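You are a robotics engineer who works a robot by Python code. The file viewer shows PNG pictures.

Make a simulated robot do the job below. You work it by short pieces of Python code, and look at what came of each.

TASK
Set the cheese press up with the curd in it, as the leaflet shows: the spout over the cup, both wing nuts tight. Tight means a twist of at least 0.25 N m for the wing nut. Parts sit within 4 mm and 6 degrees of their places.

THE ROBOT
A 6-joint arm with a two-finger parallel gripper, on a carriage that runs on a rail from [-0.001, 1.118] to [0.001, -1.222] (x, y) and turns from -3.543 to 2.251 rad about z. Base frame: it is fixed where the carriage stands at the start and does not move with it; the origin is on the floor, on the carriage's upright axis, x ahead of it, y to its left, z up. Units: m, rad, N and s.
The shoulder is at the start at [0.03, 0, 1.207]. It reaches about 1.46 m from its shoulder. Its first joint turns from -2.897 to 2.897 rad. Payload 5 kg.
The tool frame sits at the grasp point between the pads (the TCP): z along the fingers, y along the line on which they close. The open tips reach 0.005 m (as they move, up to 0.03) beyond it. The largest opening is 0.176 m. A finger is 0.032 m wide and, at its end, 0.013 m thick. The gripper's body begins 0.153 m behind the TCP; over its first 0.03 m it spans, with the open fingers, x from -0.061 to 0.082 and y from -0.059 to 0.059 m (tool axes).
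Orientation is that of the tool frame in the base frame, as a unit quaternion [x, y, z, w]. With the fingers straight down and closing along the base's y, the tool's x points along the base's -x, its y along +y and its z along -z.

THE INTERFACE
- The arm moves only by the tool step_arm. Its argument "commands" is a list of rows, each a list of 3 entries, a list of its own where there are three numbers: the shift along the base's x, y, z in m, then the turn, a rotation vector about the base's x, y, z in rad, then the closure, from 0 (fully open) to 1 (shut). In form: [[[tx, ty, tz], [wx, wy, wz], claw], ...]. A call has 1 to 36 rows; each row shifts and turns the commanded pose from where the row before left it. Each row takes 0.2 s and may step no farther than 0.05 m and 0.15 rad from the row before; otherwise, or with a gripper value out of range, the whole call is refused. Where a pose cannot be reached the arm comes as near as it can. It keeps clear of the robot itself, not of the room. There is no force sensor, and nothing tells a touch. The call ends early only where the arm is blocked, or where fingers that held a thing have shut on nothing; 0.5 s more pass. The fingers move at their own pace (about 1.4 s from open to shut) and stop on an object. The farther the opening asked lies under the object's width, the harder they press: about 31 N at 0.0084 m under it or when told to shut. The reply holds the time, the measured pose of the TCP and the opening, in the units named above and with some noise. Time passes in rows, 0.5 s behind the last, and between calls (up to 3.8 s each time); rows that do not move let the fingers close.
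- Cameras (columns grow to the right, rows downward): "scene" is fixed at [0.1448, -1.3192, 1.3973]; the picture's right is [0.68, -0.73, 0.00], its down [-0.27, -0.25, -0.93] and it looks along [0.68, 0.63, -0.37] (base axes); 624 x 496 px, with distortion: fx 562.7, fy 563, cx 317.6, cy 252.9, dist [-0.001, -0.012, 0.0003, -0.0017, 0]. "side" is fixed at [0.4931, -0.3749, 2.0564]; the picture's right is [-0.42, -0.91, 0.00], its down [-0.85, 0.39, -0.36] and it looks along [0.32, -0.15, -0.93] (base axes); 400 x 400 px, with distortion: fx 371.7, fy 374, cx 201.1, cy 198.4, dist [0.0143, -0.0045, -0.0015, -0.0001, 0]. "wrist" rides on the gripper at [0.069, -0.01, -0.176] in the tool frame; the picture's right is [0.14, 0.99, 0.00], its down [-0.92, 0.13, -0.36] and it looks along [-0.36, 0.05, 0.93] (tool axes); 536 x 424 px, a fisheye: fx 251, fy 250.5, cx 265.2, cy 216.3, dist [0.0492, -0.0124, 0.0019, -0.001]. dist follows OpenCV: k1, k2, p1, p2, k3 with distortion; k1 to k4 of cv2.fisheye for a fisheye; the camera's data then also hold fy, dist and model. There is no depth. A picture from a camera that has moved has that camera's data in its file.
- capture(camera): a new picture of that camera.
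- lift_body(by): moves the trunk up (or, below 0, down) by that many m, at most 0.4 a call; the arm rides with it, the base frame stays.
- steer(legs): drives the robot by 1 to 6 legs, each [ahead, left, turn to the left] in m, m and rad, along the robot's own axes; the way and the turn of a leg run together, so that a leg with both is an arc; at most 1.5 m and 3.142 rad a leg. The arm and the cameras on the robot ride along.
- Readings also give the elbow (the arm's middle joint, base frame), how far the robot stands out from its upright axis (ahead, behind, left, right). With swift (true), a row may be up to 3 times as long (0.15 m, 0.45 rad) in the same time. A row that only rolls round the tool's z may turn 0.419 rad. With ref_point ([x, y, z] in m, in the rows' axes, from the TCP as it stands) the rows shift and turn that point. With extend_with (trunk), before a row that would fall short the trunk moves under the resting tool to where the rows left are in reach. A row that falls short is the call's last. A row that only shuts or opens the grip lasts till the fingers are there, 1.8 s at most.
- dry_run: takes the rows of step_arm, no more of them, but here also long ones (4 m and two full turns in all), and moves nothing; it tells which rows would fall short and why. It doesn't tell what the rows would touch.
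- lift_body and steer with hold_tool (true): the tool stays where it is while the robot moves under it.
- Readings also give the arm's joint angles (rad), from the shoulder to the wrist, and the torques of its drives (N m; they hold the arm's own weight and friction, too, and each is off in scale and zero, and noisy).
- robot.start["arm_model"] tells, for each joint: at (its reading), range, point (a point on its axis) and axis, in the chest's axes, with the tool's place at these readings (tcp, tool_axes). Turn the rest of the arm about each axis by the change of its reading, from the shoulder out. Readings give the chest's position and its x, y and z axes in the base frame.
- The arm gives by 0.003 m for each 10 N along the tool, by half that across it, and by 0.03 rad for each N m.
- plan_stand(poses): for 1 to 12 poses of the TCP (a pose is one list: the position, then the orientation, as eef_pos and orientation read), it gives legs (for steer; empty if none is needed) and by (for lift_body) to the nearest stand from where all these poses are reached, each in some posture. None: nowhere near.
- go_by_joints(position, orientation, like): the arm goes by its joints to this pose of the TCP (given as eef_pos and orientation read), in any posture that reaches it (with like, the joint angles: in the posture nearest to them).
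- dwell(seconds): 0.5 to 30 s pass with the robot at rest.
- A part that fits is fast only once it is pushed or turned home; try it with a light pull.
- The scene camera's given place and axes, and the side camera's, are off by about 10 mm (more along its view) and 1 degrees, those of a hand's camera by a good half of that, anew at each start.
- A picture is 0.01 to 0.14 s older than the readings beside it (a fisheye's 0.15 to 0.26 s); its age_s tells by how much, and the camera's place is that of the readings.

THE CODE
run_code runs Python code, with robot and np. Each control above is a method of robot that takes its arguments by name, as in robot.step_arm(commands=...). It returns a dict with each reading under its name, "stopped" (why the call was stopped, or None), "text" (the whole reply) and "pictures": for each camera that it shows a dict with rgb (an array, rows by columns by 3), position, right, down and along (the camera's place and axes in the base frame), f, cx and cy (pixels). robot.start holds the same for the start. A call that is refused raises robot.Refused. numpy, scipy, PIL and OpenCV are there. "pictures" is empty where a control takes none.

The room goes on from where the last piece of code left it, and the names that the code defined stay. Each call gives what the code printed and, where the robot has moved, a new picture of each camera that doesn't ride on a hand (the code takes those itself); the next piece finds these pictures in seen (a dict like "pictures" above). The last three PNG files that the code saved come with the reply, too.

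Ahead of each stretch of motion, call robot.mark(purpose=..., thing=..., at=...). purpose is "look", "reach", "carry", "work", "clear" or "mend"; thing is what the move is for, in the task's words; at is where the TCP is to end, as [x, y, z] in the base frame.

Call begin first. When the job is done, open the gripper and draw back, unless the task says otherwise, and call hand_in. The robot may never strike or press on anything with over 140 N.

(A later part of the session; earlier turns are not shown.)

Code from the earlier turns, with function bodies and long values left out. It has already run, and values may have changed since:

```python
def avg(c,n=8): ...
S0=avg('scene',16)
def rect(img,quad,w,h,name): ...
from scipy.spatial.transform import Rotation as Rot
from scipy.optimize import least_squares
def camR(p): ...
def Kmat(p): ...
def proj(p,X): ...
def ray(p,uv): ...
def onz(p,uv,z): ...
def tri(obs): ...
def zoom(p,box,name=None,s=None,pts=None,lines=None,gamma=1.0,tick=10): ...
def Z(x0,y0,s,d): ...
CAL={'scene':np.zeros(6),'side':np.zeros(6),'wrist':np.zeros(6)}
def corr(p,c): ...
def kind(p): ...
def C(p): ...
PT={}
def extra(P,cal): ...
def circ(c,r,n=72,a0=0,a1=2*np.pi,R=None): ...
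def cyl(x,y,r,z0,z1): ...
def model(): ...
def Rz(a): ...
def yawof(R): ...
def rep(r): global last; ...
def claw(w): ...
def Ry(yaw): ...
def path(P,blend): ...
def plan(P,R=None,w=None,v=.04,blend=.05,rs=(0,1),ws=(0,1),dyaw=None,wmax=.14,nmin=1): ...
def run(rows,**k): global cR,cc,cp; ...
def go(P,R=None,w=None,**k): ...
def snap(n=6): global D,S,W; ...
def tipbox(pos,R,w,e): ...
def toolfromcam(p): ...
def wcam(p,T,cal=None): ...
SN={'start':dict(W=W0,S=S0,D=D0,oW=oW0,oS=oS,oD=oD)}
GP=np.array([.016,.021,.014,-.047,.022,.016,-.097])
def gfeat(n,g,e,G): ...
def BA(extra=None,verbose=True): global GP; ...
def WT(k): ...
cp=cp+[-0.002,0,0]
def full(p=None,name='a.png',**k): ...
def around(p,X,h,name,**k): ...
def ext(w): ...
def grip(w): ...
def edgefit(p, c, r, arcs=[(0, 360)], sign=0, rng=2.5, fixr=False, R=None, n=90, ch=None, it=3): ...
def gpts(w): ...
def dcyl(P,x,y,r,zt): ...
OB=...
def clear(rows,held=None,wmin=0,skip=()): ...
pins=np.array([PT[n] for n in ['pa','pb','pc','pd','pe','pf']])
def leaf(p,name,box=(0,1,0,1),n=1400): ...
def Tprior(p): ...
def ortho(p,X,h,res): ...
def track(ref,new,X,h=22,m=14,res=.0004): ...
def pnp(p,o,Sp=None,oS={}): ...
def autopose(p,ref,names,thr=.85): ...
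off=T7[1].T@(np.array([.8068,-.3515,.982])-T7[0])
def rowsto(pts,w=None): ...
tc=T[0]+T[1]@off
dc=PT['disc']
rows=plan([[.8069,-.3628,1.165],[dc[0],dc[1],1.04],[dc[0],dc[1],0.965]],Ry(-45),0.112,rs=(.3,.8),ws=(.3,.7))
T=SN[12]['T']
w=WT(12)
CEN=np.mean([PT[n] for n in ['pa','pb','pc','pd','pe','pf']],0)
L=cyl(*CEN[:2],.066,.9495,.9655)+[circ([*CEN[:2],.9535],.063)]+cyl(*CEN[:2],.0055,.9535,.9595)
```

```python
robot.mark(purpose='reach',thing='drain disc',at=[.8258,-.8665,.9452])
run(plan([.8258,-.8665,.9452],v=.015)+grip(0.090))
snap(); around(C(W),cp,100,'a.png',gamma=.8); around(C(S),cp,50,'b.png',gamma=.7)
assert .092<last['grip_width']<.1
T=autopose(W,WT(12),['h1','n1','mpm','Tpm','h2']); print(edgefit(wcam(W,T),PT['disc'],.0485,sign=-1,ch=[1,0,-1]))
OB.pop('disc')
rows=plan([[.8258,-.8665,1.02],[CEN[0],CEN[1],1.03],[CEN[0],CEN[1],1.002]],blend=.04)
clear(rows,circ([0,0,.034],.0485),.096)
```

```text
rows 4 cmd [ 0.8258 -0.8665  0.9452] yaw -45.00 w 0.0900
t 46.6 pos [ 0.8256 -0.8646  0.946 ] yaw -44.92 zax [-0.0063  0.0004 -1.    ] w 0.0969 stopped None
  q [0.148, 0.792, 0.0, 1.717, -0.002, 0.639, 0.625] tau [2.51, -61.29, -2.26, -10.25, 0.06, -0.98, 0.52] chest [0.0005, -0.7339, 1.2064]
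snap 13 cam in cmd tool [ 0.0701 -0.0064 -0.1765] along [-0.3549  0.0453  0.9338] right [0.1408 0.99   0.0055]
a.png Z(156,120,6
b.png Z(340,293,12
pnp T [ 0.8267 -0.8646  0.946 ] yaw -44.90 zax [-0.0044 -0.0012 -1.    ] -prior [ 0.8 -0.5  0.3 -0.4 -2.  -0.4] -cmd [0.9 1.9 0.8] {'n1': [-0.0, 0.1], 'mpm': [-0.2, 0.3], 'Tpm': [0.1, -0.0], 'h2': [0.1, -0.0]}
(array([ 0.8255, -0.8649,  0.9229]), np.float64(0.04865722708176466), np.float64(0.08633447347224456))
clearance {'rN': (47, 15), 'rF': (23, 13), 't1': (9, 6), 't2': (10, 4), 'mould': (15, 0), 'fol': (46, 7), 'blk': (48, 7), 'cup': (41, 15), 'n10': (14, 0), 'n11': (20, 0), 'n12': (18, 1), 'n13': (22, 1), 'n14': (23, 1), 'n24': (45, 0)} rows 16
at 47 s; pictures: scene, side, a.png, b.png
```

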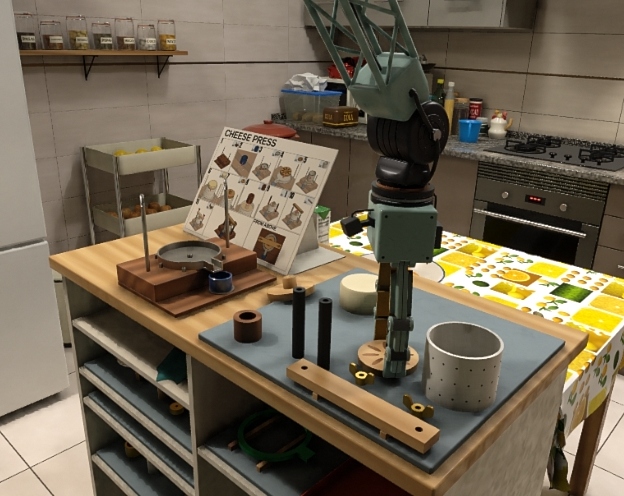

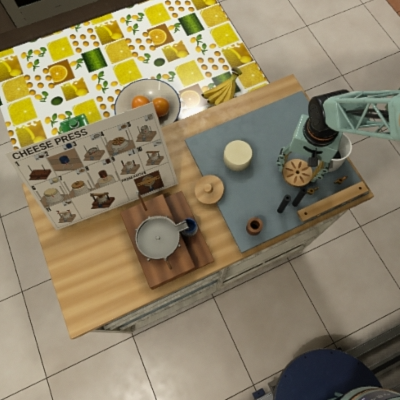

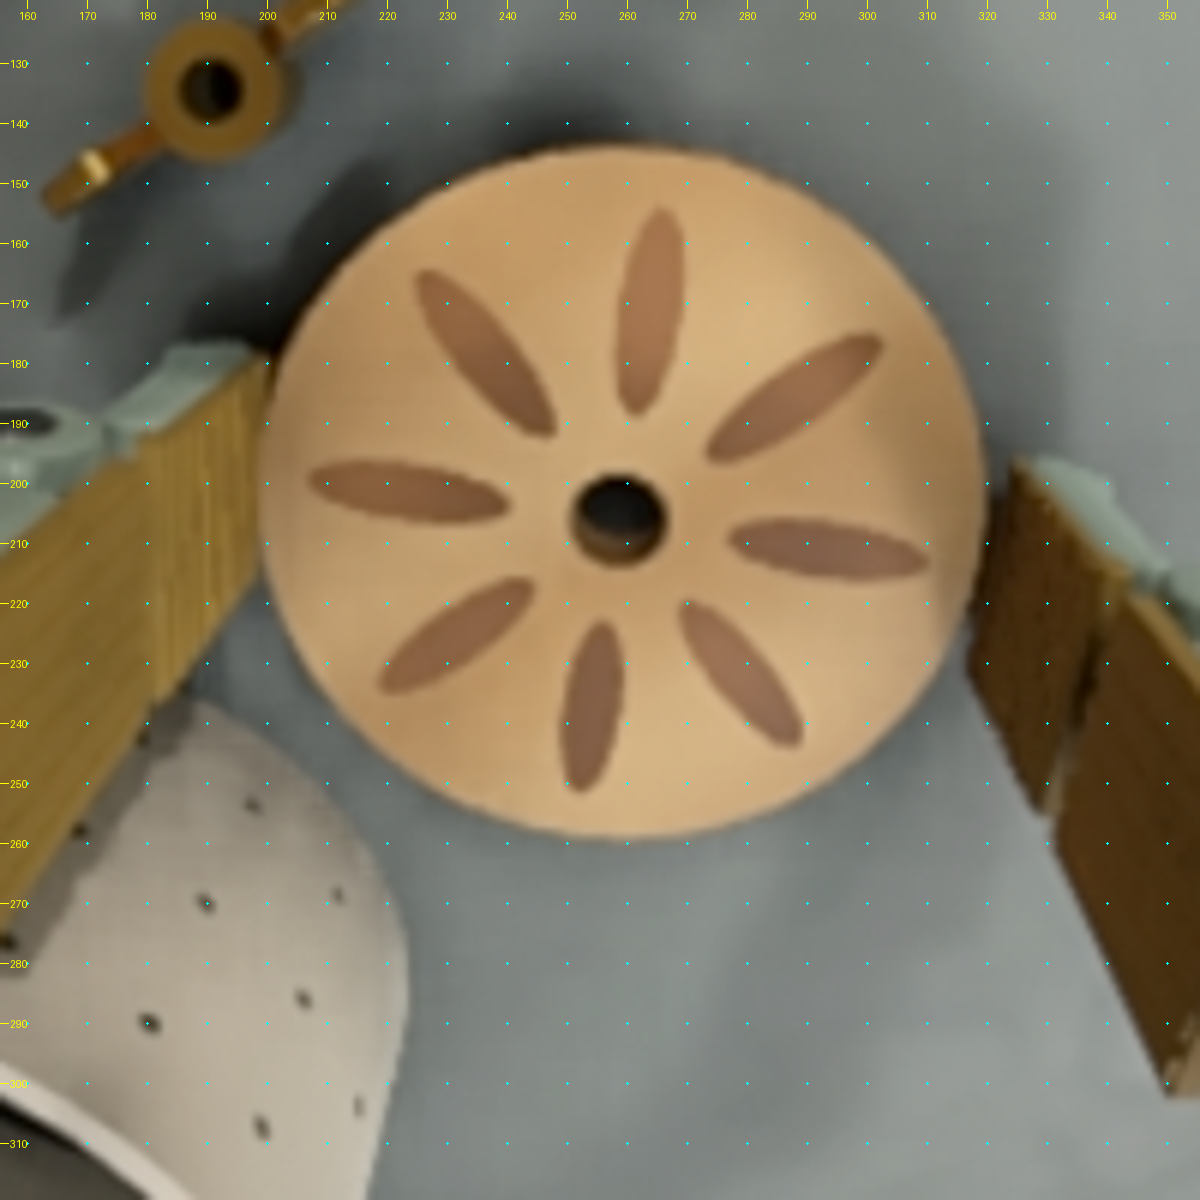

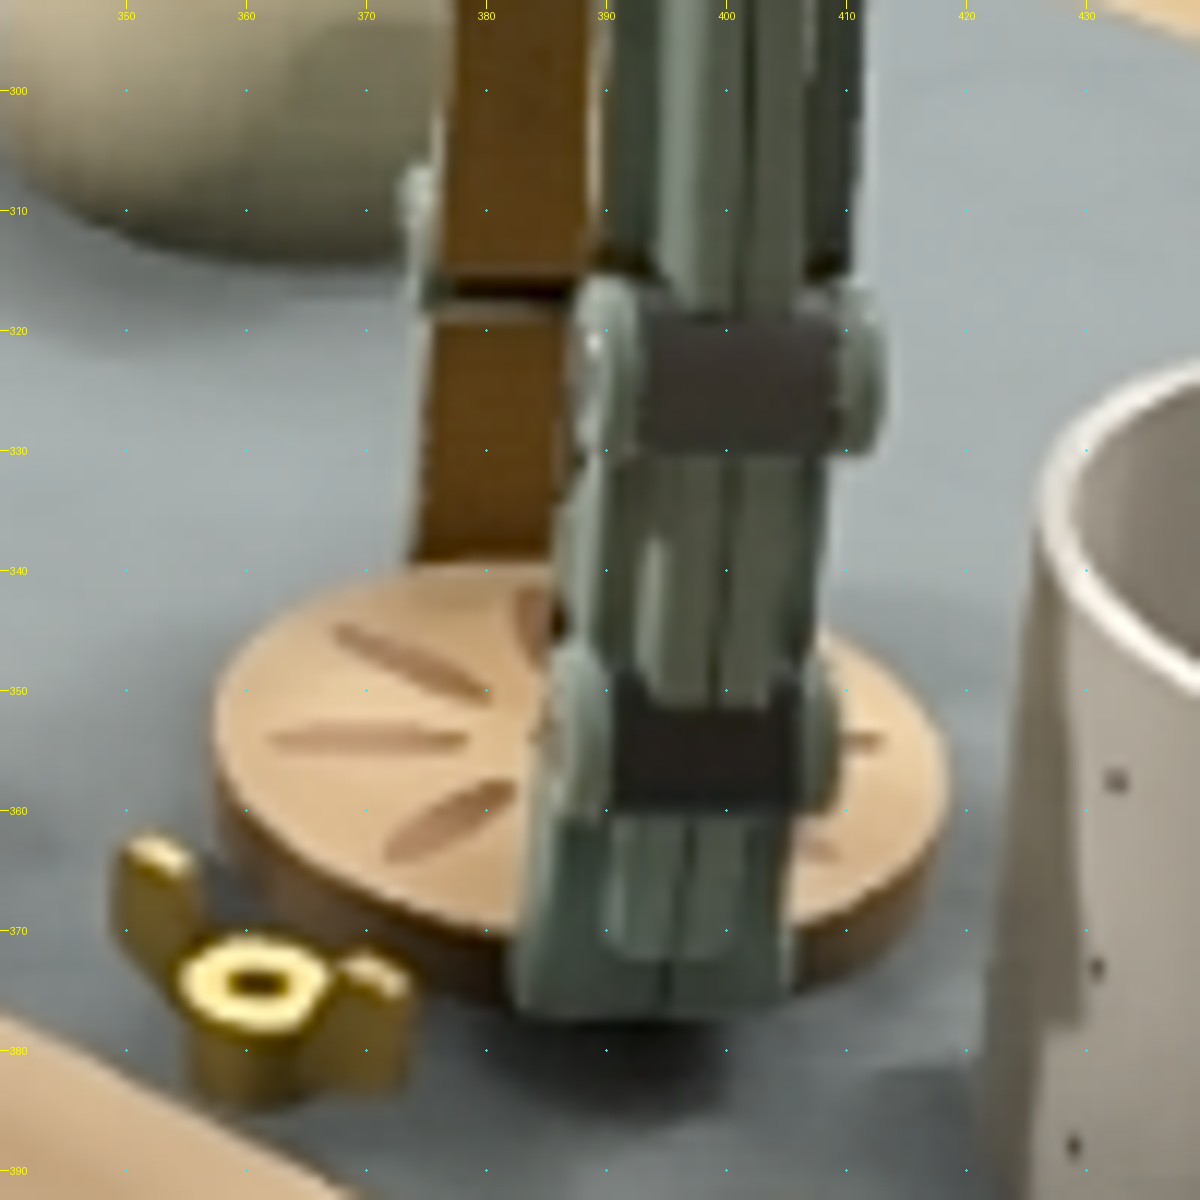

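```python
rows=plan([[.828,-.8645,1.02],[.86,-.76,1.035],[CEN[0],-.47,1.035],[CEN[0]+.0004,CEN[1]-.001,1.035],[CEN[0]+.0004,CEN[1]-.001,1.000]],blend=.04)
assert clear(rows,circ([0,0,.034],.0485),.096)>.012
robot.mark(purpose='carry',thing='drain disc',at=[CEN[0],CEN[1],0.991])
run(rows)
snap(); full(pts=list(PT.values())); around(C(S),cp,50,'b.png',gamma=.7)
T=autopose(W,WT(7),['kpp','kpm','lpm','kmp','knob','blk'])
```

```text
clearance {'rN': (45, 16), 'rF': (25, 14), 't1': (40, 6), 't2': (43, 4), 'mould': (15, 0), 'curd': (45, 5), 'cup': (39, 16), 'n10': (14, 0), 'n11': (20, 0), 'n12': (18, 0), 'n13': (22, 0), 'n14': (23, 0), 'n24': (45, 0)} rows 17
rows 17 cmd [ 0.8078 -0.36    1.    ] yaw -45.00 w 0.0900
t 50.5 pos [ 0.808  -0.3607  0.9998] yaw -45.03 zax [-0.0011  0.0026 -1.    ] w 0.0969 stopped None
  q [-0.461, 0.794, 0.0, 1.548, 0.002, 0.799, 1.23] tau [2.9, -61.91, -1.76, -12.04, 0.36, -0.74, 0.24] chest [0.0004, -0.7339, 1.2065]
snap 14 cam in cmd tool [ 0.0681 -0.0092 -0.176 ] along [-0.3574  0.0499  0.9326] right [0.1394 0.9902 0.0004]
b.png Z(139,185,12
pnp T [ 0.8086 -0.3612  1.0035] yaw -44.98 zax [-0.0006  0.0005 -1.    ] -prior [ 0.3 -0.7  3.6 -0.9 -0.4 -0.1] -cmd [ 0.8 -1.2  3.5] {'lpm': [-0.2, 0.1], 'knob': [0.1, 0.1]}
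at 50 s; pictures: scene, side, a.png, b.png
```

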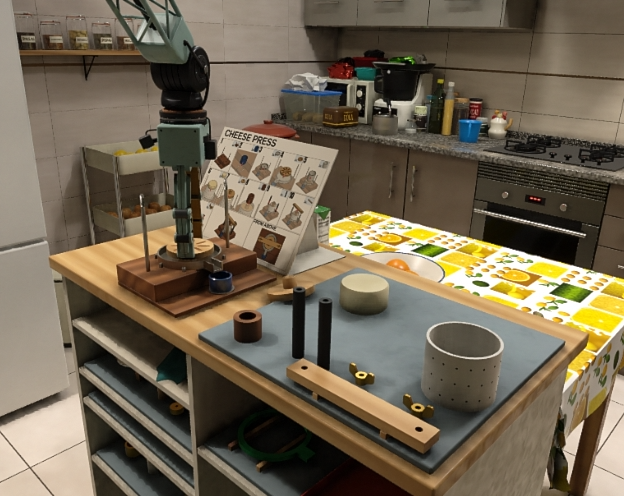

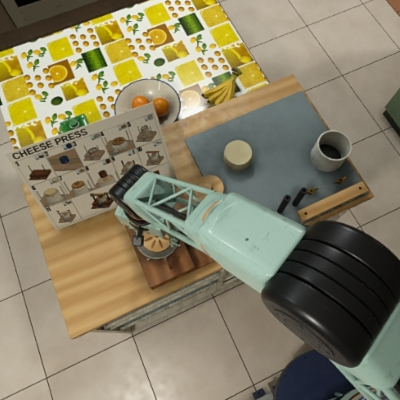

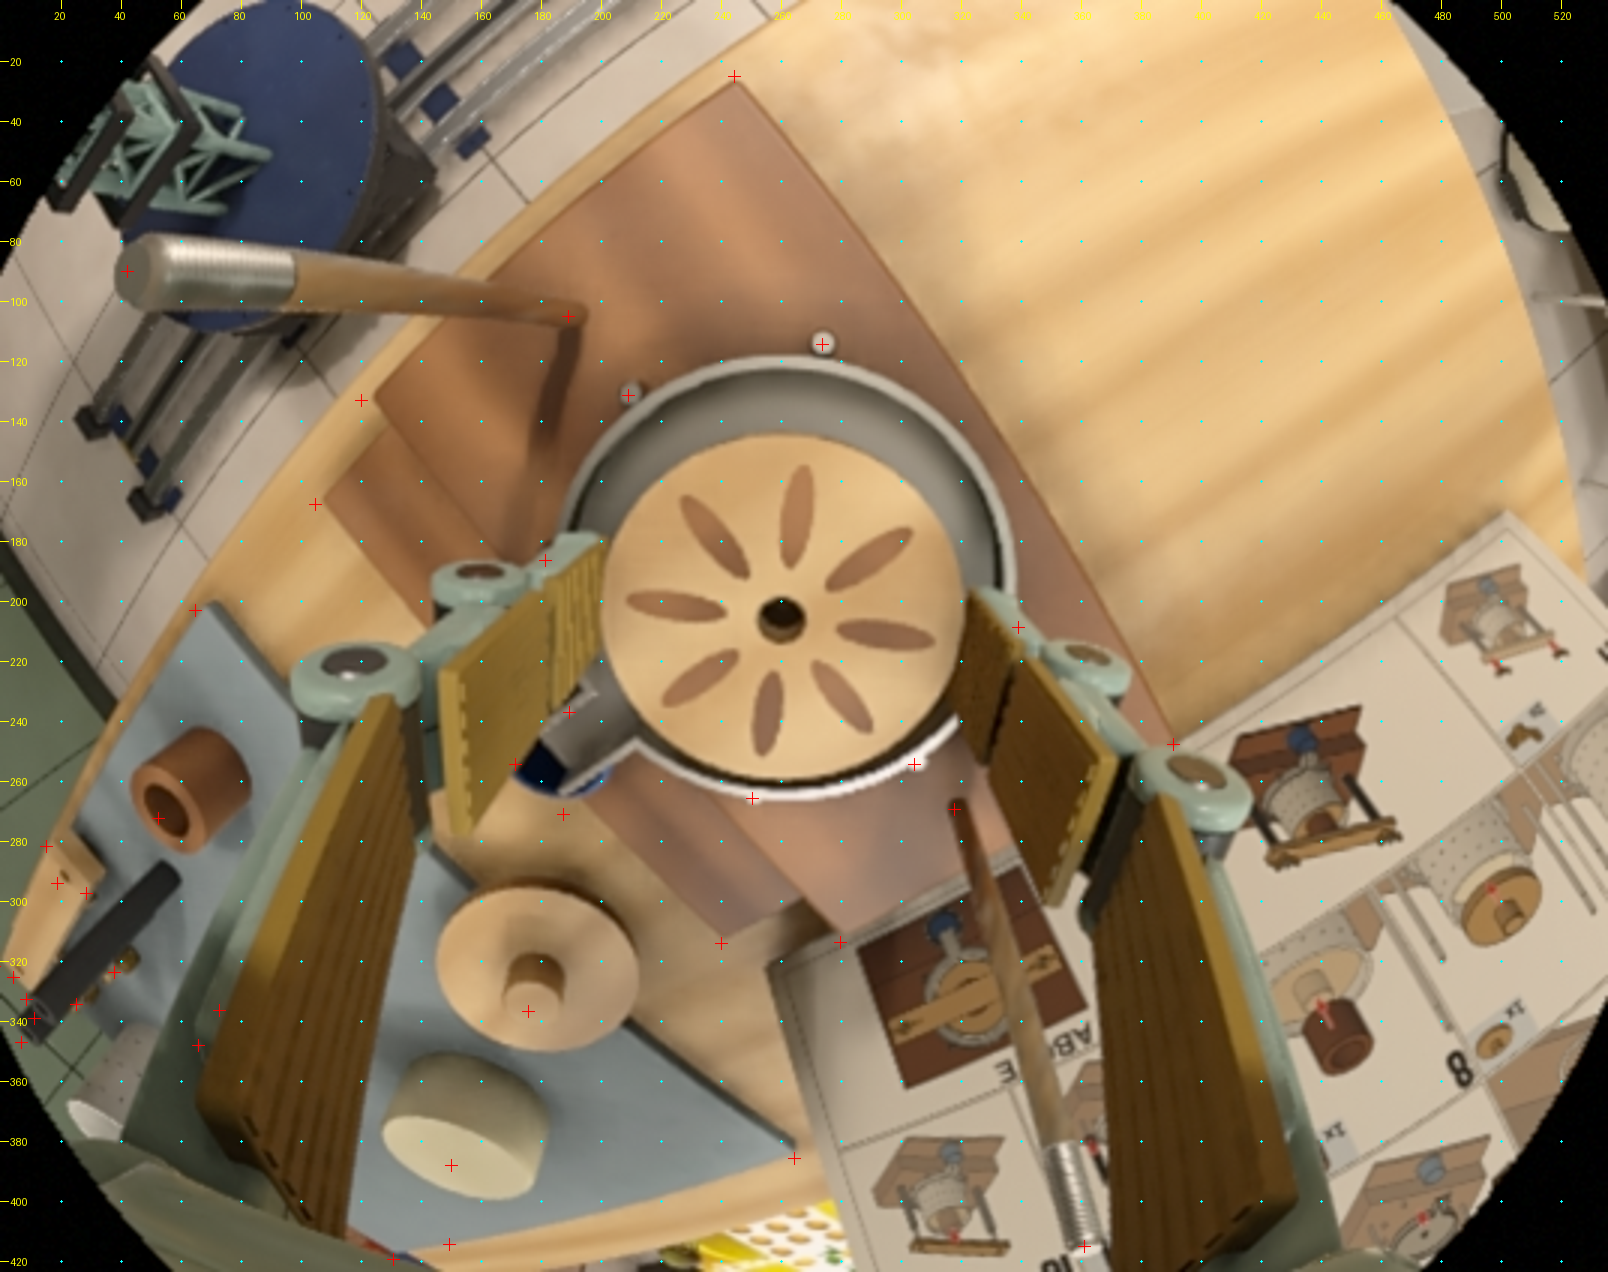

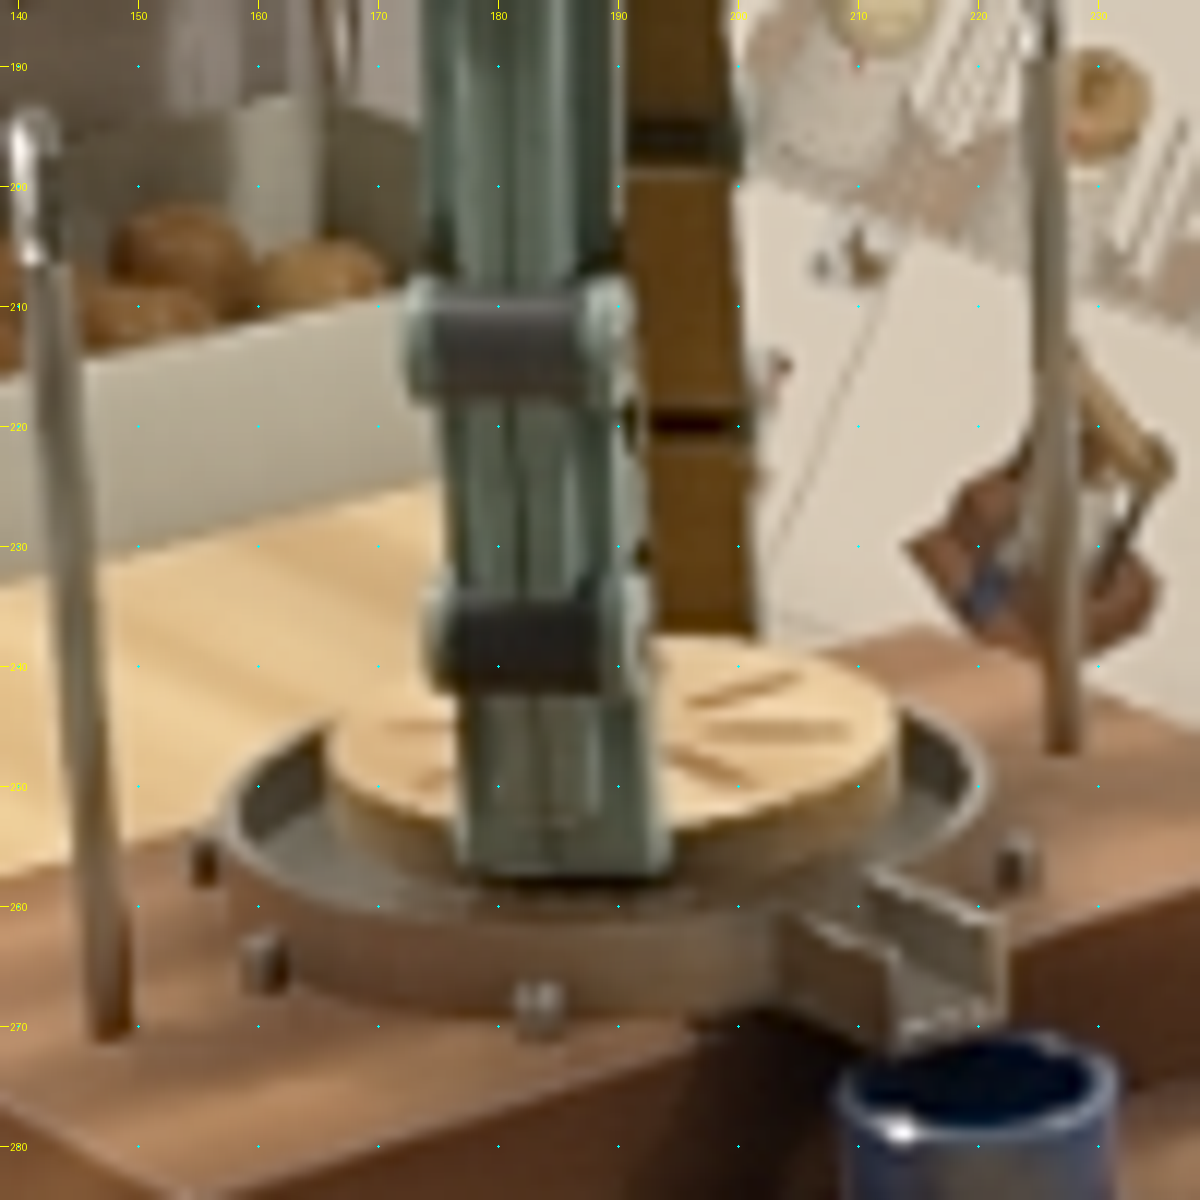

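```python
def settle(s=.5):
    r=robot.dwell(seconds=s); rep(r)
W1=avg('wrist',6); print(np.abs(W1['rgb'].astype(float)-W['rgb']).mean(), W1['age_s'])
settle(); snap(); print(np.abs(W1['rgb'].astype(float)-W['rgb']).mean())
full(pts=list(PT.values())); around(C(S),cp,50,'b.png',gamma=.7)
zoom(C(W),(25,55,125,125),'c.png',s=12,gamma=.8)
```

```text
0.37233203088331923 0.215
t 51.0 pos [ 0.8082 -0.3603  0.9993] yaw -45.03 zax [-0.0018  0.0008 -1.    ] w 0.0969 stopped None
  q [-0.461, 0.796, 0.0, 1.546, 0.002, 0.801, 1.23] tau [2.83, -66.04, -1.18, -12.7, 0.18, -0.7, 0.31] chest [0.0005, -0.7338, 1.2064]
snap 15 cam in cmd tool [ 0.0678 -0.0097 -0.1777] along [-0.3559  0.0494  0.9332] right [0.1401 0.9902 0.0011]
5.477248192997278
b.png Z(139,185,12
at 51 s; pictures: scene, side, a.png, b.png, c.png
```

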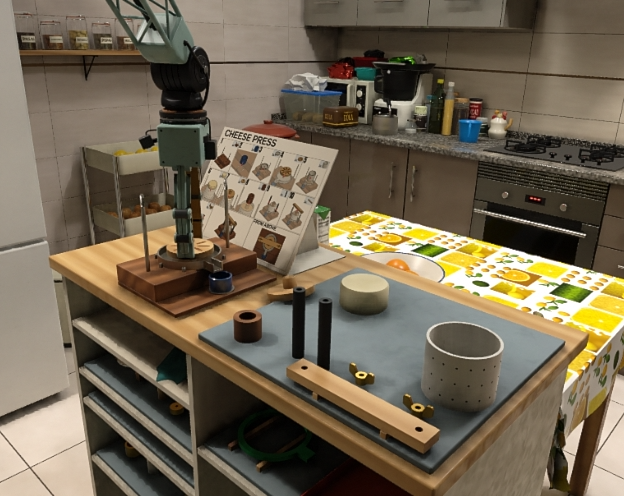

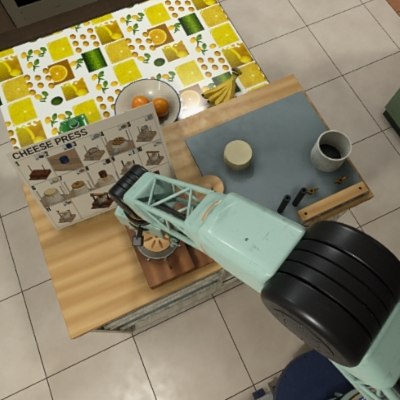

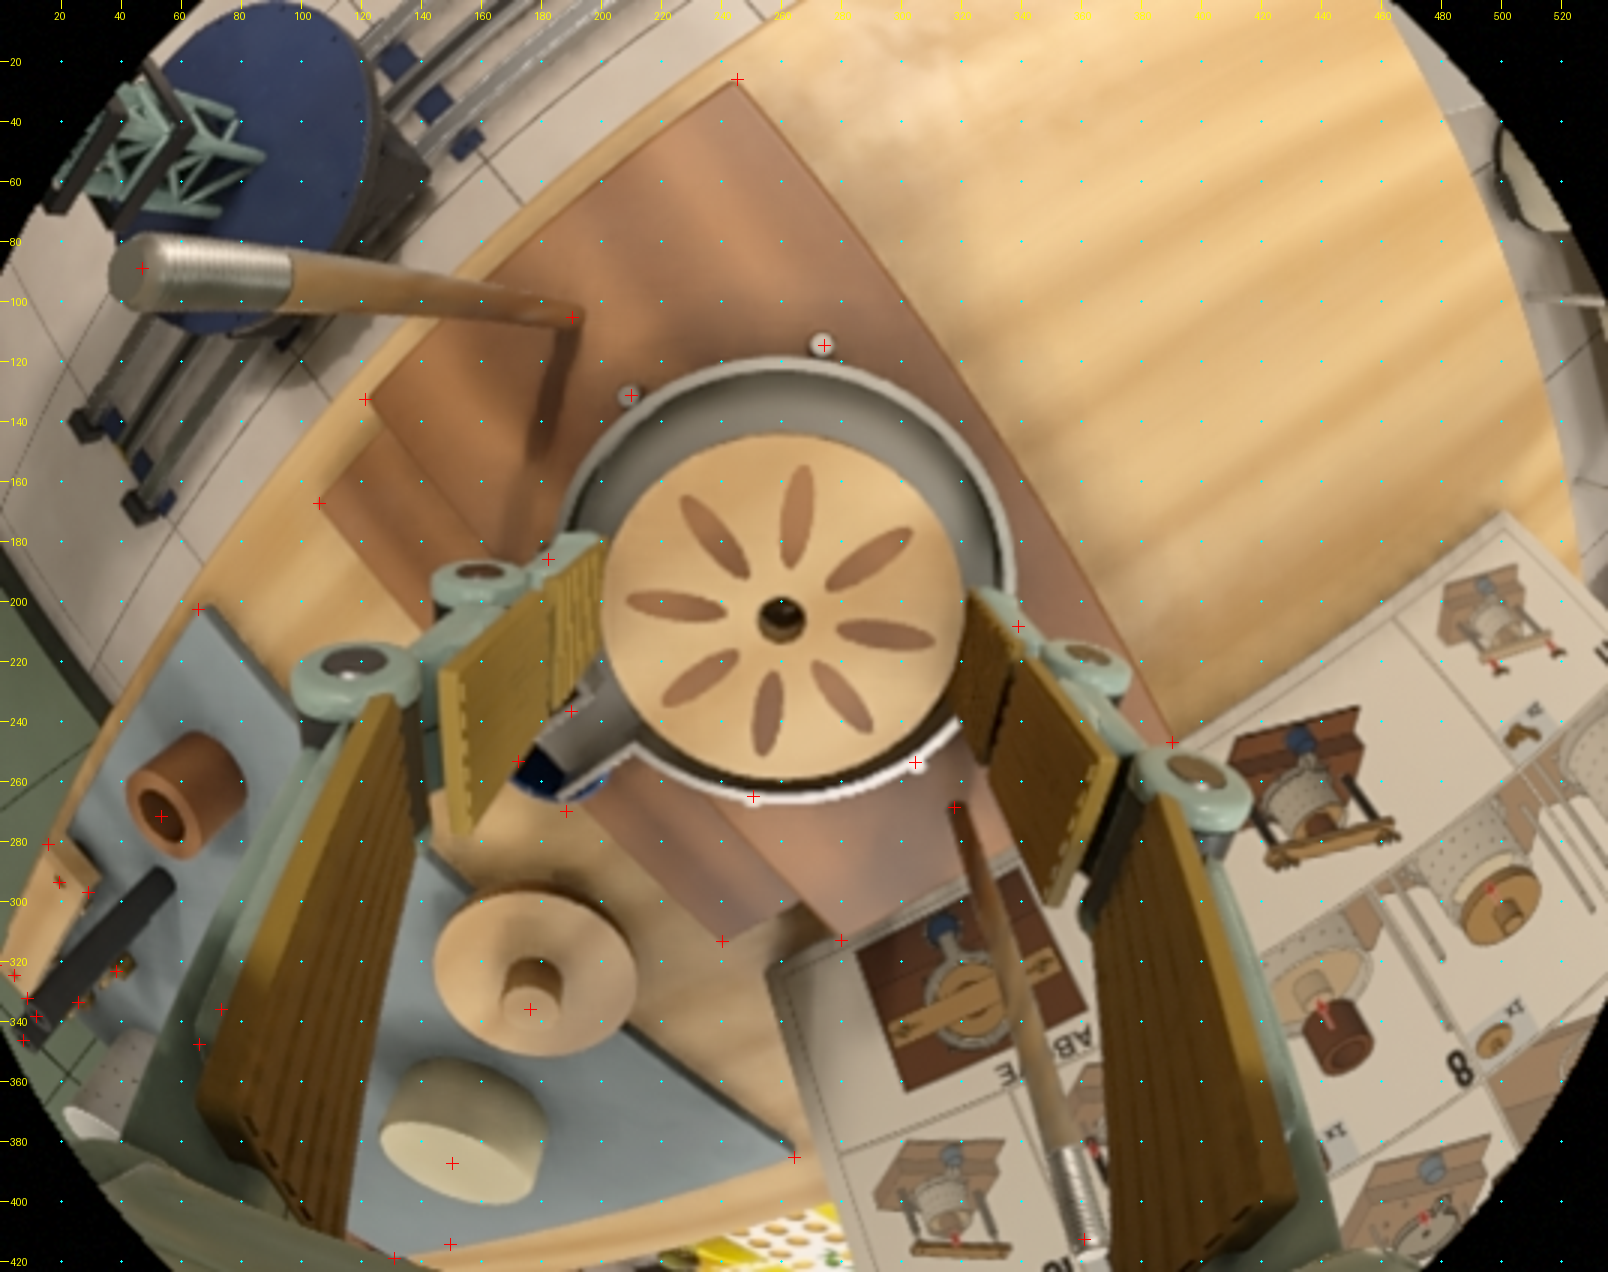

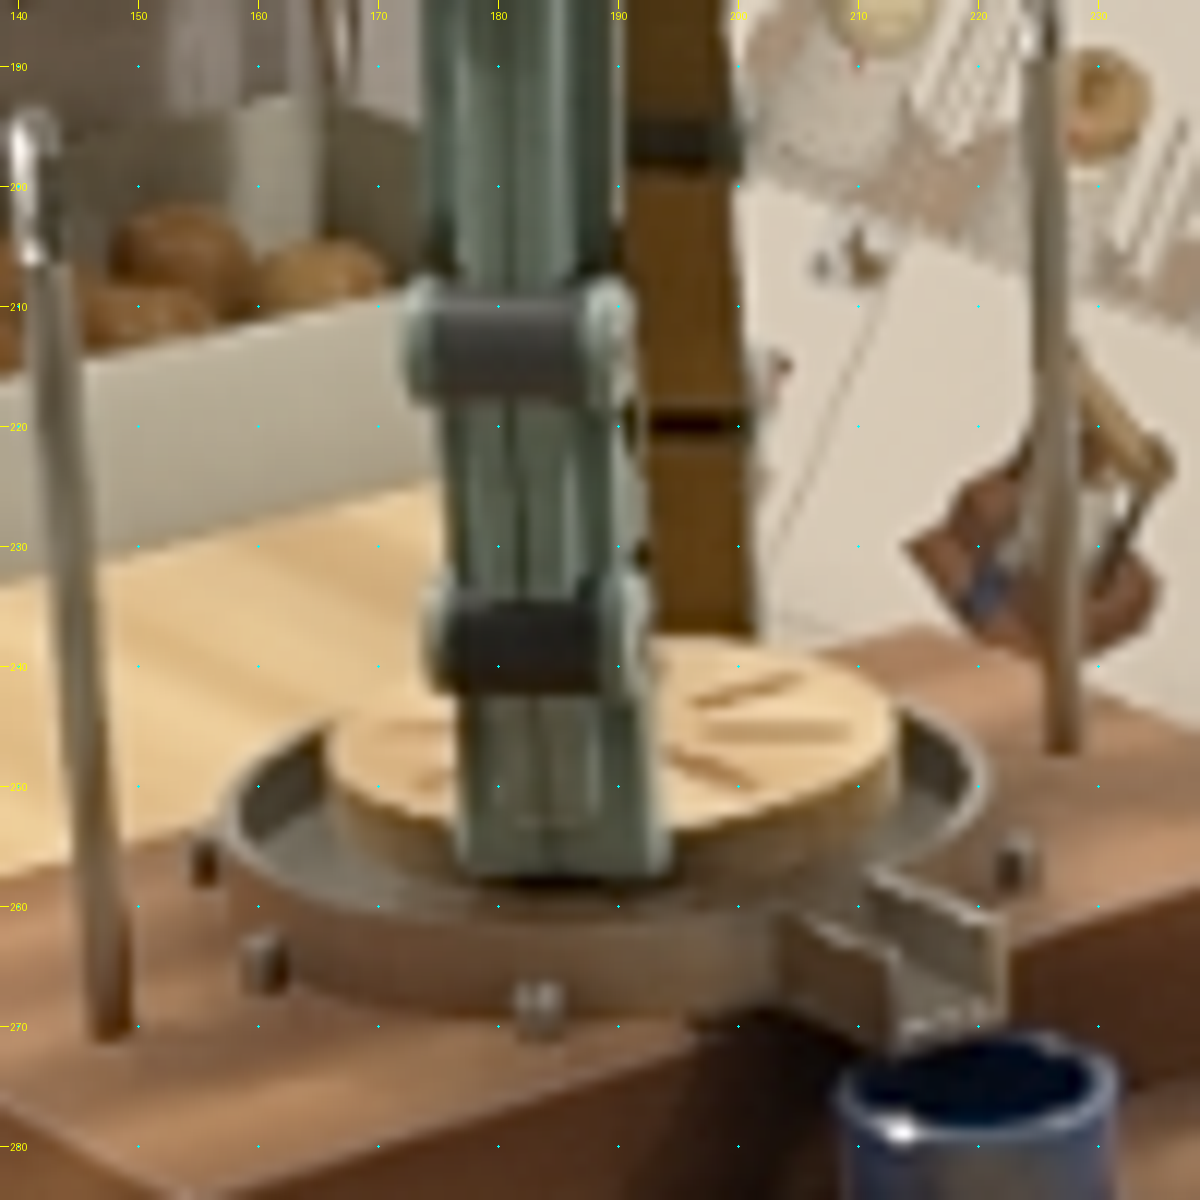

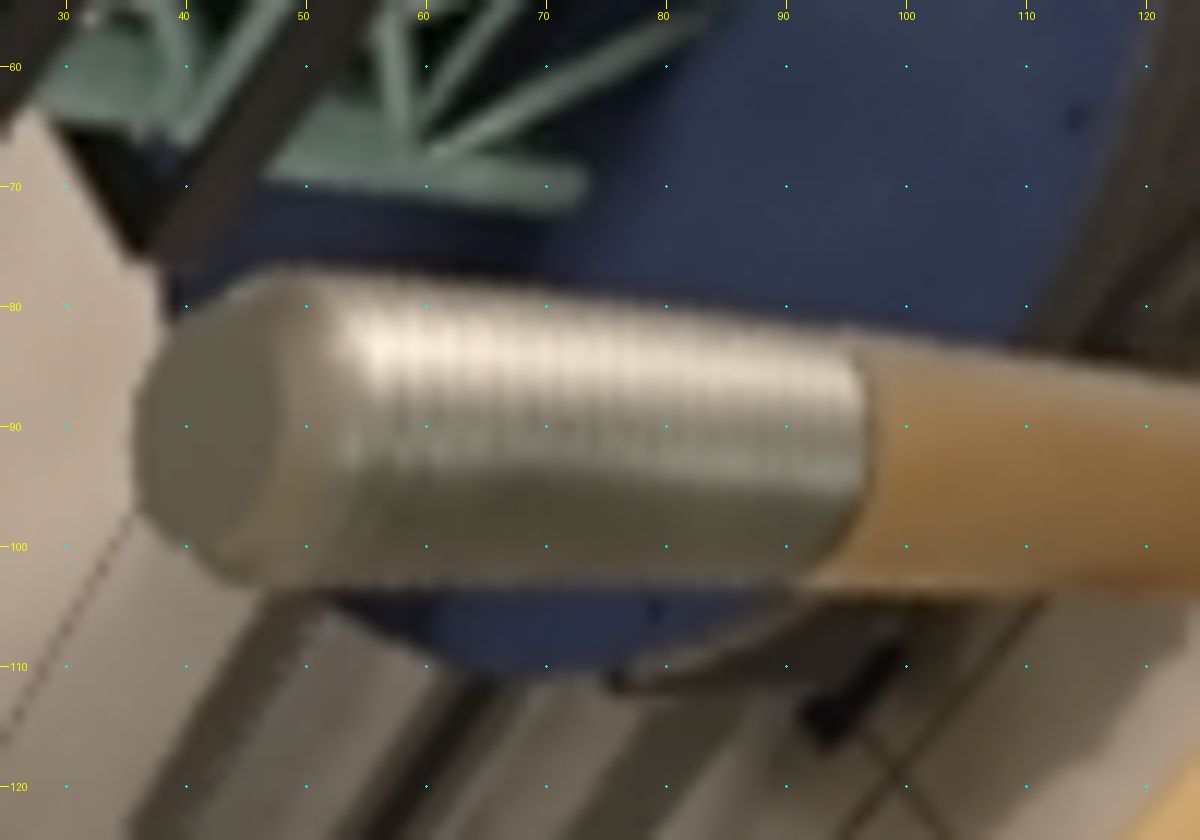

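```python
STALE={0,1,3,5,7,12}
from scipy.sparse import lil_matrix
def BA(extra=None,verbose=True):
    global GP
    allobs=[(k,c,sn['o'+c]) for k,sn in SN.items() for c in 'WSD']
    names=sorted({n for _,_,o in allobs for n in o if n[0]!='#' and sum(n in o2 for _,_,o2 in allobs)>=2})
    X0=[PT[n] if n in PT else tri([(C(SN[k][c]),o[n]) for k,c,o in allobs if n in o])[0] for n in names]
    cams=['scene','side','wrist']; ks=list(SN); T0={k:Tprior(SN[k]['W']) for k in ks}; N=14
    sig={'scene':[.007,.007,.02,.012,.012,.012],'side':[.007,.007,.02,.012,.012,.012],'wrist':[.004,.004,.011,.007,.007,.007]}
    def unpack(x):
        return {c:x[6*i:6*i+6] for i,c in enumerate(cams)},x[18:25],{k:x[25+N*i:25+N*i+N] for i,k in enumerate(ks)},dict(zip(names,x[25+N*len(ks):].reshape(-1,3)))
    cache={}
    def f(x,rp=False):
        cal,G,pv,P=unpack(x); r=[]
        for k in ks:
            sn=SN[k]; v=pv[k]
            key=np.concatenate([x[:25],v]+[P[n] for c in 'WSD' for n in sn['o'+c] if n in P]).tobytes()
            if not rp and (k,key) in cache: r.append(cache[k,key]); continue
            rr=[]
            T=(T0[k][0]+v[:3],Rot.from_rotvec(v[3:6]).as_matrix()@T0[k][1]); g=sn['W']['w']+v[6]; e=v[7]
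            Tw=(T[0]+v[8:11],Rot.from_rotvec(v[11:14]).as_matrix()@T[1])
            if rp: sn['T']=Tw; sn['g']=g; sn['e']=e; sn['pv2']=v.copy()
            if rp and verbose: print(k,'T',T[0],'-prior',np.round(v[:6]*1000,1),'stale',np.round(v[8:]*1000,1),'w %.4f g %.4f e %.4f'%(sn['W']['w'],g,e))
            for c,cn in zip('WSD',['wrist','scene','side']):
                o=sn['o'+c]; ns=[n for n in o if n in P or n[0]=='#']
                if not ns: continue
                TT=Tw if c=='W' else T
                q=wcam(sn[c],TT,cal[cn]) if c=='W' else corr(sn[c],cal[cn])
                er=proj(q,[P[n] if n[0]!='#' else TT[0]+TT[1]@gfeat(n,g,e,G) for n in ns])-np.array([o[n] for n in ns])
                if rp and verbose: print('   ',c,'rms %.2f'%np.sqrt((er**2).mean()),{n:np.round(v_,1).tolist() for n,v_ in zip(ns,er) if np.abs(v_).max()>.8})
                rr.append((er/np.array([[.7 if n[0] in '#klmT' and n!='knob' else .3] for n in ns])).ravel())
            rr.append(v[:6]/[.0007,.0007,.0007,.0018,.0018,.0012]); rr.append(v[8:]/[.0015,.0015,.003,.004,.004,.002]*(1 if k in STALE else 30))
            rr.append([v[6]/.002,(e-.005)/.001 if k=='start' else (e-.025)/.02])
            cache[k,key]=np.concatenate(rr); r.append(cache[k,key])
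        for c in cams: r.append(cal[c]/sig[c])
        r.append([(G[0]-.016)/.001])
        if extra: r.append(np.array(extra(P,cal)))
        return np.concatenate(r)
    x0=np.concatenate([CAL[c] for c in cams]+[GP]+[SN[k].get('pv2',np.r_[np.zeros(7),.02,np.zeros(6)]) for k in ks]+[np.ravel(X0)])
    s=least_squares(f,x0,loss='soft_l1',f_scale=2,x_scale=.001,ftol=1e-5)
    cal,G,pv,P=unpack(s.x); CAL.update(cal); PT.update(P); GP=G
    f(s.x,True)
    if verbose:
        sd=np.sqrt(np.diag(np.linalg.inv(s.jac.T@s.jac))); sc,_,_,sP=unpack(sd)
        for c in cams: print(c,cal[c],sc[c])
        print(G); print(' '.join('%s %s'%(n,P[n]) for n in names))
SN[15]=dict(W=W,S=S,D=D,oD={},oS={},
 oW={**Z(0,0,3,{'kmp':(734,80),'kmm':(367,400),'lmm':(317,501),'mmp':(205,604),'lpm':(724,941),'kpm':(839,939),'kpp':(1173,744),'pa':(822,345),'pb':(628,396),'blk':(160,817),'knob':(529,1009),'mpp':(791,1157),'rFb':(956,807),'rNb':(570,319),'#k-':(480,571),'#k+':(1087,654),'#j-':(354,662),'#j+':(1195,771)}),**Z(25,55,12,{'rNt':(207,420)})})
SN[7]['oW'].update(Z(0,0,3,{'kmp':(505,160)}))
for k in ['start',0]:
    for c in 'WSD': pass
BA(extra)
T=SN[15]['T']; w=WT(15)
dc,dr,e=edgefit(w,[*T[0][:2],T[0][2]-.0231],.0485,sign=-1,ch=[1,0,-1]); print('disc',dc,dr,e,edgefit(w,dc,.0065,sign=1))
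print('tray',edgefit(w,[*CEN[:2],.9657],.066,arcs=[(70,200),(290,380)],sign=-1,ch=[-1,0,2]),edgefit(w,[*CEN[:2],.9657],.0625,arcs=[(70,200),(290,380)],sign=1))
CEN=np.mean([PT[n] for n in ['pa','pb','pc','pd','pe','pf']],0); print(CEN)
```

```text
start T [ 0.4113 -0.7242  1.1806] -prior [ 0.5  0.2  0.2  0.1 -0.9  0.2] stale [ 0.  0.  0.  0. -0. -0.] w 0.1759 g 0.1774 e 0.0049
    W rms 0.37 {'kpm': [-1.0, -0.3], '#u-': [0.3, 1.0], '#u+': [-0.9, 0.3]}
    S rms 0.37 {'mpm': [0.9, -0.3], '#t+': [1.5, -0.2], '#u+': [0.8, -0.4], '#k+': [-1.1, 0.1]}
    D rms 0.22 {}
0 T [ 0.697  -0.7595  1.1403] -prior [-0.2  0.1 -0.2  0.1  0.2  0.1] stale [-1.1  0.8  0.7  0.5  1.8  0.3] w 0.0996 g 0.1009 e 0.0262
    W rms 0.41 {'#t-': [-0.3, -1.1], '#u-': [0.0, -1.6], '#u+': [0.2, -1.4], '#j-': [0.2, 1.0]}
    S rms 0.26 {}
1 T [ 0.811  -0.7647  1.0205] -prior [-0.1  0.3 -0.2  0.4 -0.5  0.2] stale [ 0.5  0.4 -0.2  1.8 -3.2  0.5] w 0.0630 g 0.0638 e 0.0303
    W rms 0.33 {'#k+': [1.0, 0.2], 'mpm': [0.8, -0.9]}
    S rms 0.20 {}
3 T [ 0.8068 -0.4623  0.974 ] -prior [-0.2 -0.2  0.  -0.4  0.1 -0.6] stale [-1.4 -0.5 -0.2 -1.9  0.3 -1.8] w 0.0442 g 0.0449 e 0.0308
    W rms 0.42 {'#t-': [1.7, 0.6]}
    S rms 0.15 {}
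5 T [ 1.0824 -0.9116  0.9734] -prior [-0.1 -0.4  0.   0.5  0.7 -0.3] stale [-0.7 -1.  -0.1  3.2  2.9 -0.7] w 0.1514 g 0.1532 e 0.0149
    W rms 0.33 {'#k+': [1.5, 0.1]}
    S rms 0.48 {'#t-': [-1.0, -0.5]}
7 T [ 0.8078 -0.3556  0.9899] -prior [ 0.1  0.1 -0.1 -0.1  0.4  0.1] stale [ 0.2  0.2 -1.3 -0.4  1.9  0.2] w 0.1310 g 0.1329 e 0.0212
    W rms 0.27 {'lpm': [0.1, -0.9]}
    S rms 0.14 {}
12 T [ 0.8217 -0.8651  0.9644] -prior [-0.1 -0.1 -0.   0.3  0.5  0.5] stale [-0.3 -0.5  0.3  1.3  2.4  1.4] w 0.1137 g 0.1147 e 0.0244
    W rms 0.34 {'#j+': [-0.8, -0.0]}
    S rms 0.07 {}
15 T [ 0.8084 -0.3604  1.0006] -prior [ 0.2  0.1  0.2 -0.9  0.5  0.6] stale [ 0.  0.  0. -0.  0.  0.] w 0.0969 g 0.0977 e 0.0277
    W rms 0.43 {'mmp': [-1.7, 1.1]}
scene [ 0.005  -0.0042  0.0271  0.0109  0.0112 -0.0232] [0.0011 0.0015 0.0014 0.0013 0.0011 0.001 ]
side [-0.0004  0.0008  0.0023 -0.0149 -0.011   0.0021] [0.0031 0.003  0.0022 0.0026 0.0027 0.0013]
wrist [ 0.004  -0.0014  0.0124 -0.0081  0.0012 -0.0053] [0.0002 0.0005 0.0011 0.0015 0.0012 0.0007]
[ 0.0158  0.0166  0.0176 -0.044   0.0165  0.0189 -0.0945]
Tpm [ 1.1891 -1.0593  0.8967] blk [ 0.7194 -0.6469  0.95  ] cup [ 0.8098 -0.7641  0.9404] curd [ 0.9577 -0.7089  0.9567] disc [ 0.8239 -0.8663  0.9226] h1 [ 0.6879 -0.8114  0.9361] h2 [ 0.6881 -1.0114  0.9362] kmm [ 0.6796 -0.4264  0.9475] kmp [ 0.6802 -0.2815  0.947 ] knob [ 0.8945 -0.5681  0.9443] kpm [ 0.9329 -0.4274  0.9478] kpp [ 0.934  -0.2834  0.9479] lmm [ 0.679  -0.4904  0.908 ] lpm [ 0.9337 -0.4912  0.9081] mmp [ 0.6656 -0.5776  0.9076] mpm [ 1.1051 -1.0453  0.9082] mpp [ 1.1031 -0.5779  0.9101] n1 [ 0.7489 -0.8714  0.9236] n2 [ 0.7411 -0.9764  0.9234] pa [ 0.7572 -0.3088  0.9558] pb [ 0.736  -0.3591  0.9559] pc [ 0.7567 -0.4088  0.9558] pd [ 0.8574 -0.3088  0.9556] pe [ 0.8777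 -0.3598  0.9558] pf [ 0.8567 -0.4093  0.9555] rFb [ 0.906  -0.3596  0.9482] rFt [ 0.9056 -0.3599  1.1045] rNb [ 0.7066 -0.3596  0.9485] rNt [ 0.7063 -0.3597  1.1053] ring [ 0.8059 -0.4615  0.9128] sp1 [ 0.7956 -0.4489  0.9797] sp2 [ 0.8165 -0.4486  0.9806] t1 [ 0.7356 -0.7513  1.0284] t2 [ 0.7358 -0.8062  1.028 ] tpin [ 1.0827 -0.9095  0.9194]
disc [ 0.808  -0.36    0.9775] 0.04864298513950788 0.1289179501386491 (array([ 0.8081, -0.36  ,  0.9775]), np.float64(0.006476531533504605), np.float64(0.11699175700150319))
tray (array([ 0.8066, -0.3595,  0.9657]), np.float64(0.06642691507873033), np.float64(0.06258427141912888)) (array([ 0.8064, -0.3594,  0.9657]), np.float64(0.0628571254199873), np.float64(0.09372349650408975))
[ 0.807  -0.3591  0.9557]
at 51 s; pictures: none, as the robot has not moved
```

```python
robot.mark(purpose='carry',thing='drain disc',at=[.8064,-.3596,0.9918])
run(rowsto([[.8064,-.3596,.997],[.8064,-.3596,.994],[.8064,-.3596,.9918]]))
settle(); snap()
T=autopose(W,WT(15),['kpp','kpm','lpm','kmp','knob','blk','kmm','lmm','pa','pb','mmp']); w=wcam(W,T)
dc,dr,e=edgefit(w,[*T[0][:2],T[0][2]-.0231],.0485,sign=-1,ch=[1,0,-1]); print('disc',dc,dr,e)
print('tray',edgefit(w,[*CEN[:2],.9653],.066,arcs=[(70,200),(290,380)],sign=-1,ch=[-1,0,2]))
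around(w,dc,100,'a.png',gamma=.6); around(C(S),CEN,45,'b.png',gamma=.7)
```

```text
rows 3 cmd [ 0.8064 -0.3596  0.9918] yaw -45.00 w 0.0900
t 51.9 pos [ 0.8081 -0.36    0.9906] yaw -45.03 zax [-0.0011  0.0026 -1.    ] w 0.0969 stopped None
  q [-0.463, 0.803, 0.0, 1.553, 0.002, 0.784, 1.232] tau [-0.11, -66.75, -2.17, -12.08, 0.17, -0.71, 0.27] chest [0.0006, -0.7339, 1.2064]
t 52.4 pos [ 0.8082 -0.3598  0.9908] yaw -45.03 zax [-0.0018  0.0008 -1.    ] w 0.0969 stopped None
  q [-0.463, 0.805, 0.0, 1.552, 0.002, 0.787, 1.234] tau [3.9, -63.38, -2.91, -13.22, 0.54, -0.74, 0.3] chest [0.0005, -0.7339, 1.2064]
snap 16 cam in cmd tool [ 0.0679 -0.0076 -0.1758] along [-0.3565  0.0496  0.933 ] right [0.1385 0.9904 0.0003]
pnp T [ 0.8071 -0.3589  0.9921] yaw -44.88 zax [-0.0012  0.0008 -1.    ] -prior [-1.2  0.4  0.9 -0.  -0.5  2.1] -cmd [0.7 0.7 0.3] {'kpm': [0.2, 0.5], 'lpm': [0.1, 0.0], 'kmp': [-0.1, 0.1], 'knob': [-0.1, -0.2], 'blk': [0.1, -0.0], 'kmm': [0.0, 0.0], 'lmm': [0.0, -0.1], 'pa': [0.1, -0.1], 'pb': [-0.2, -0.6], 'mmp': [-0.1, 0.3]}
disc [ 0.8067 -0.3584  0.969 ] 0.04863395951607254 0.11749123193155368
tray (array([ 0.8074, -0.3591,  0.9653]), np.float64(0.06668650616683695), np.float64(0.08862723672076836))
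a.png Z(160,106,6
b.png Z(145,210,13
at 52 s; pictures: scene, side, a.png, b.png
```

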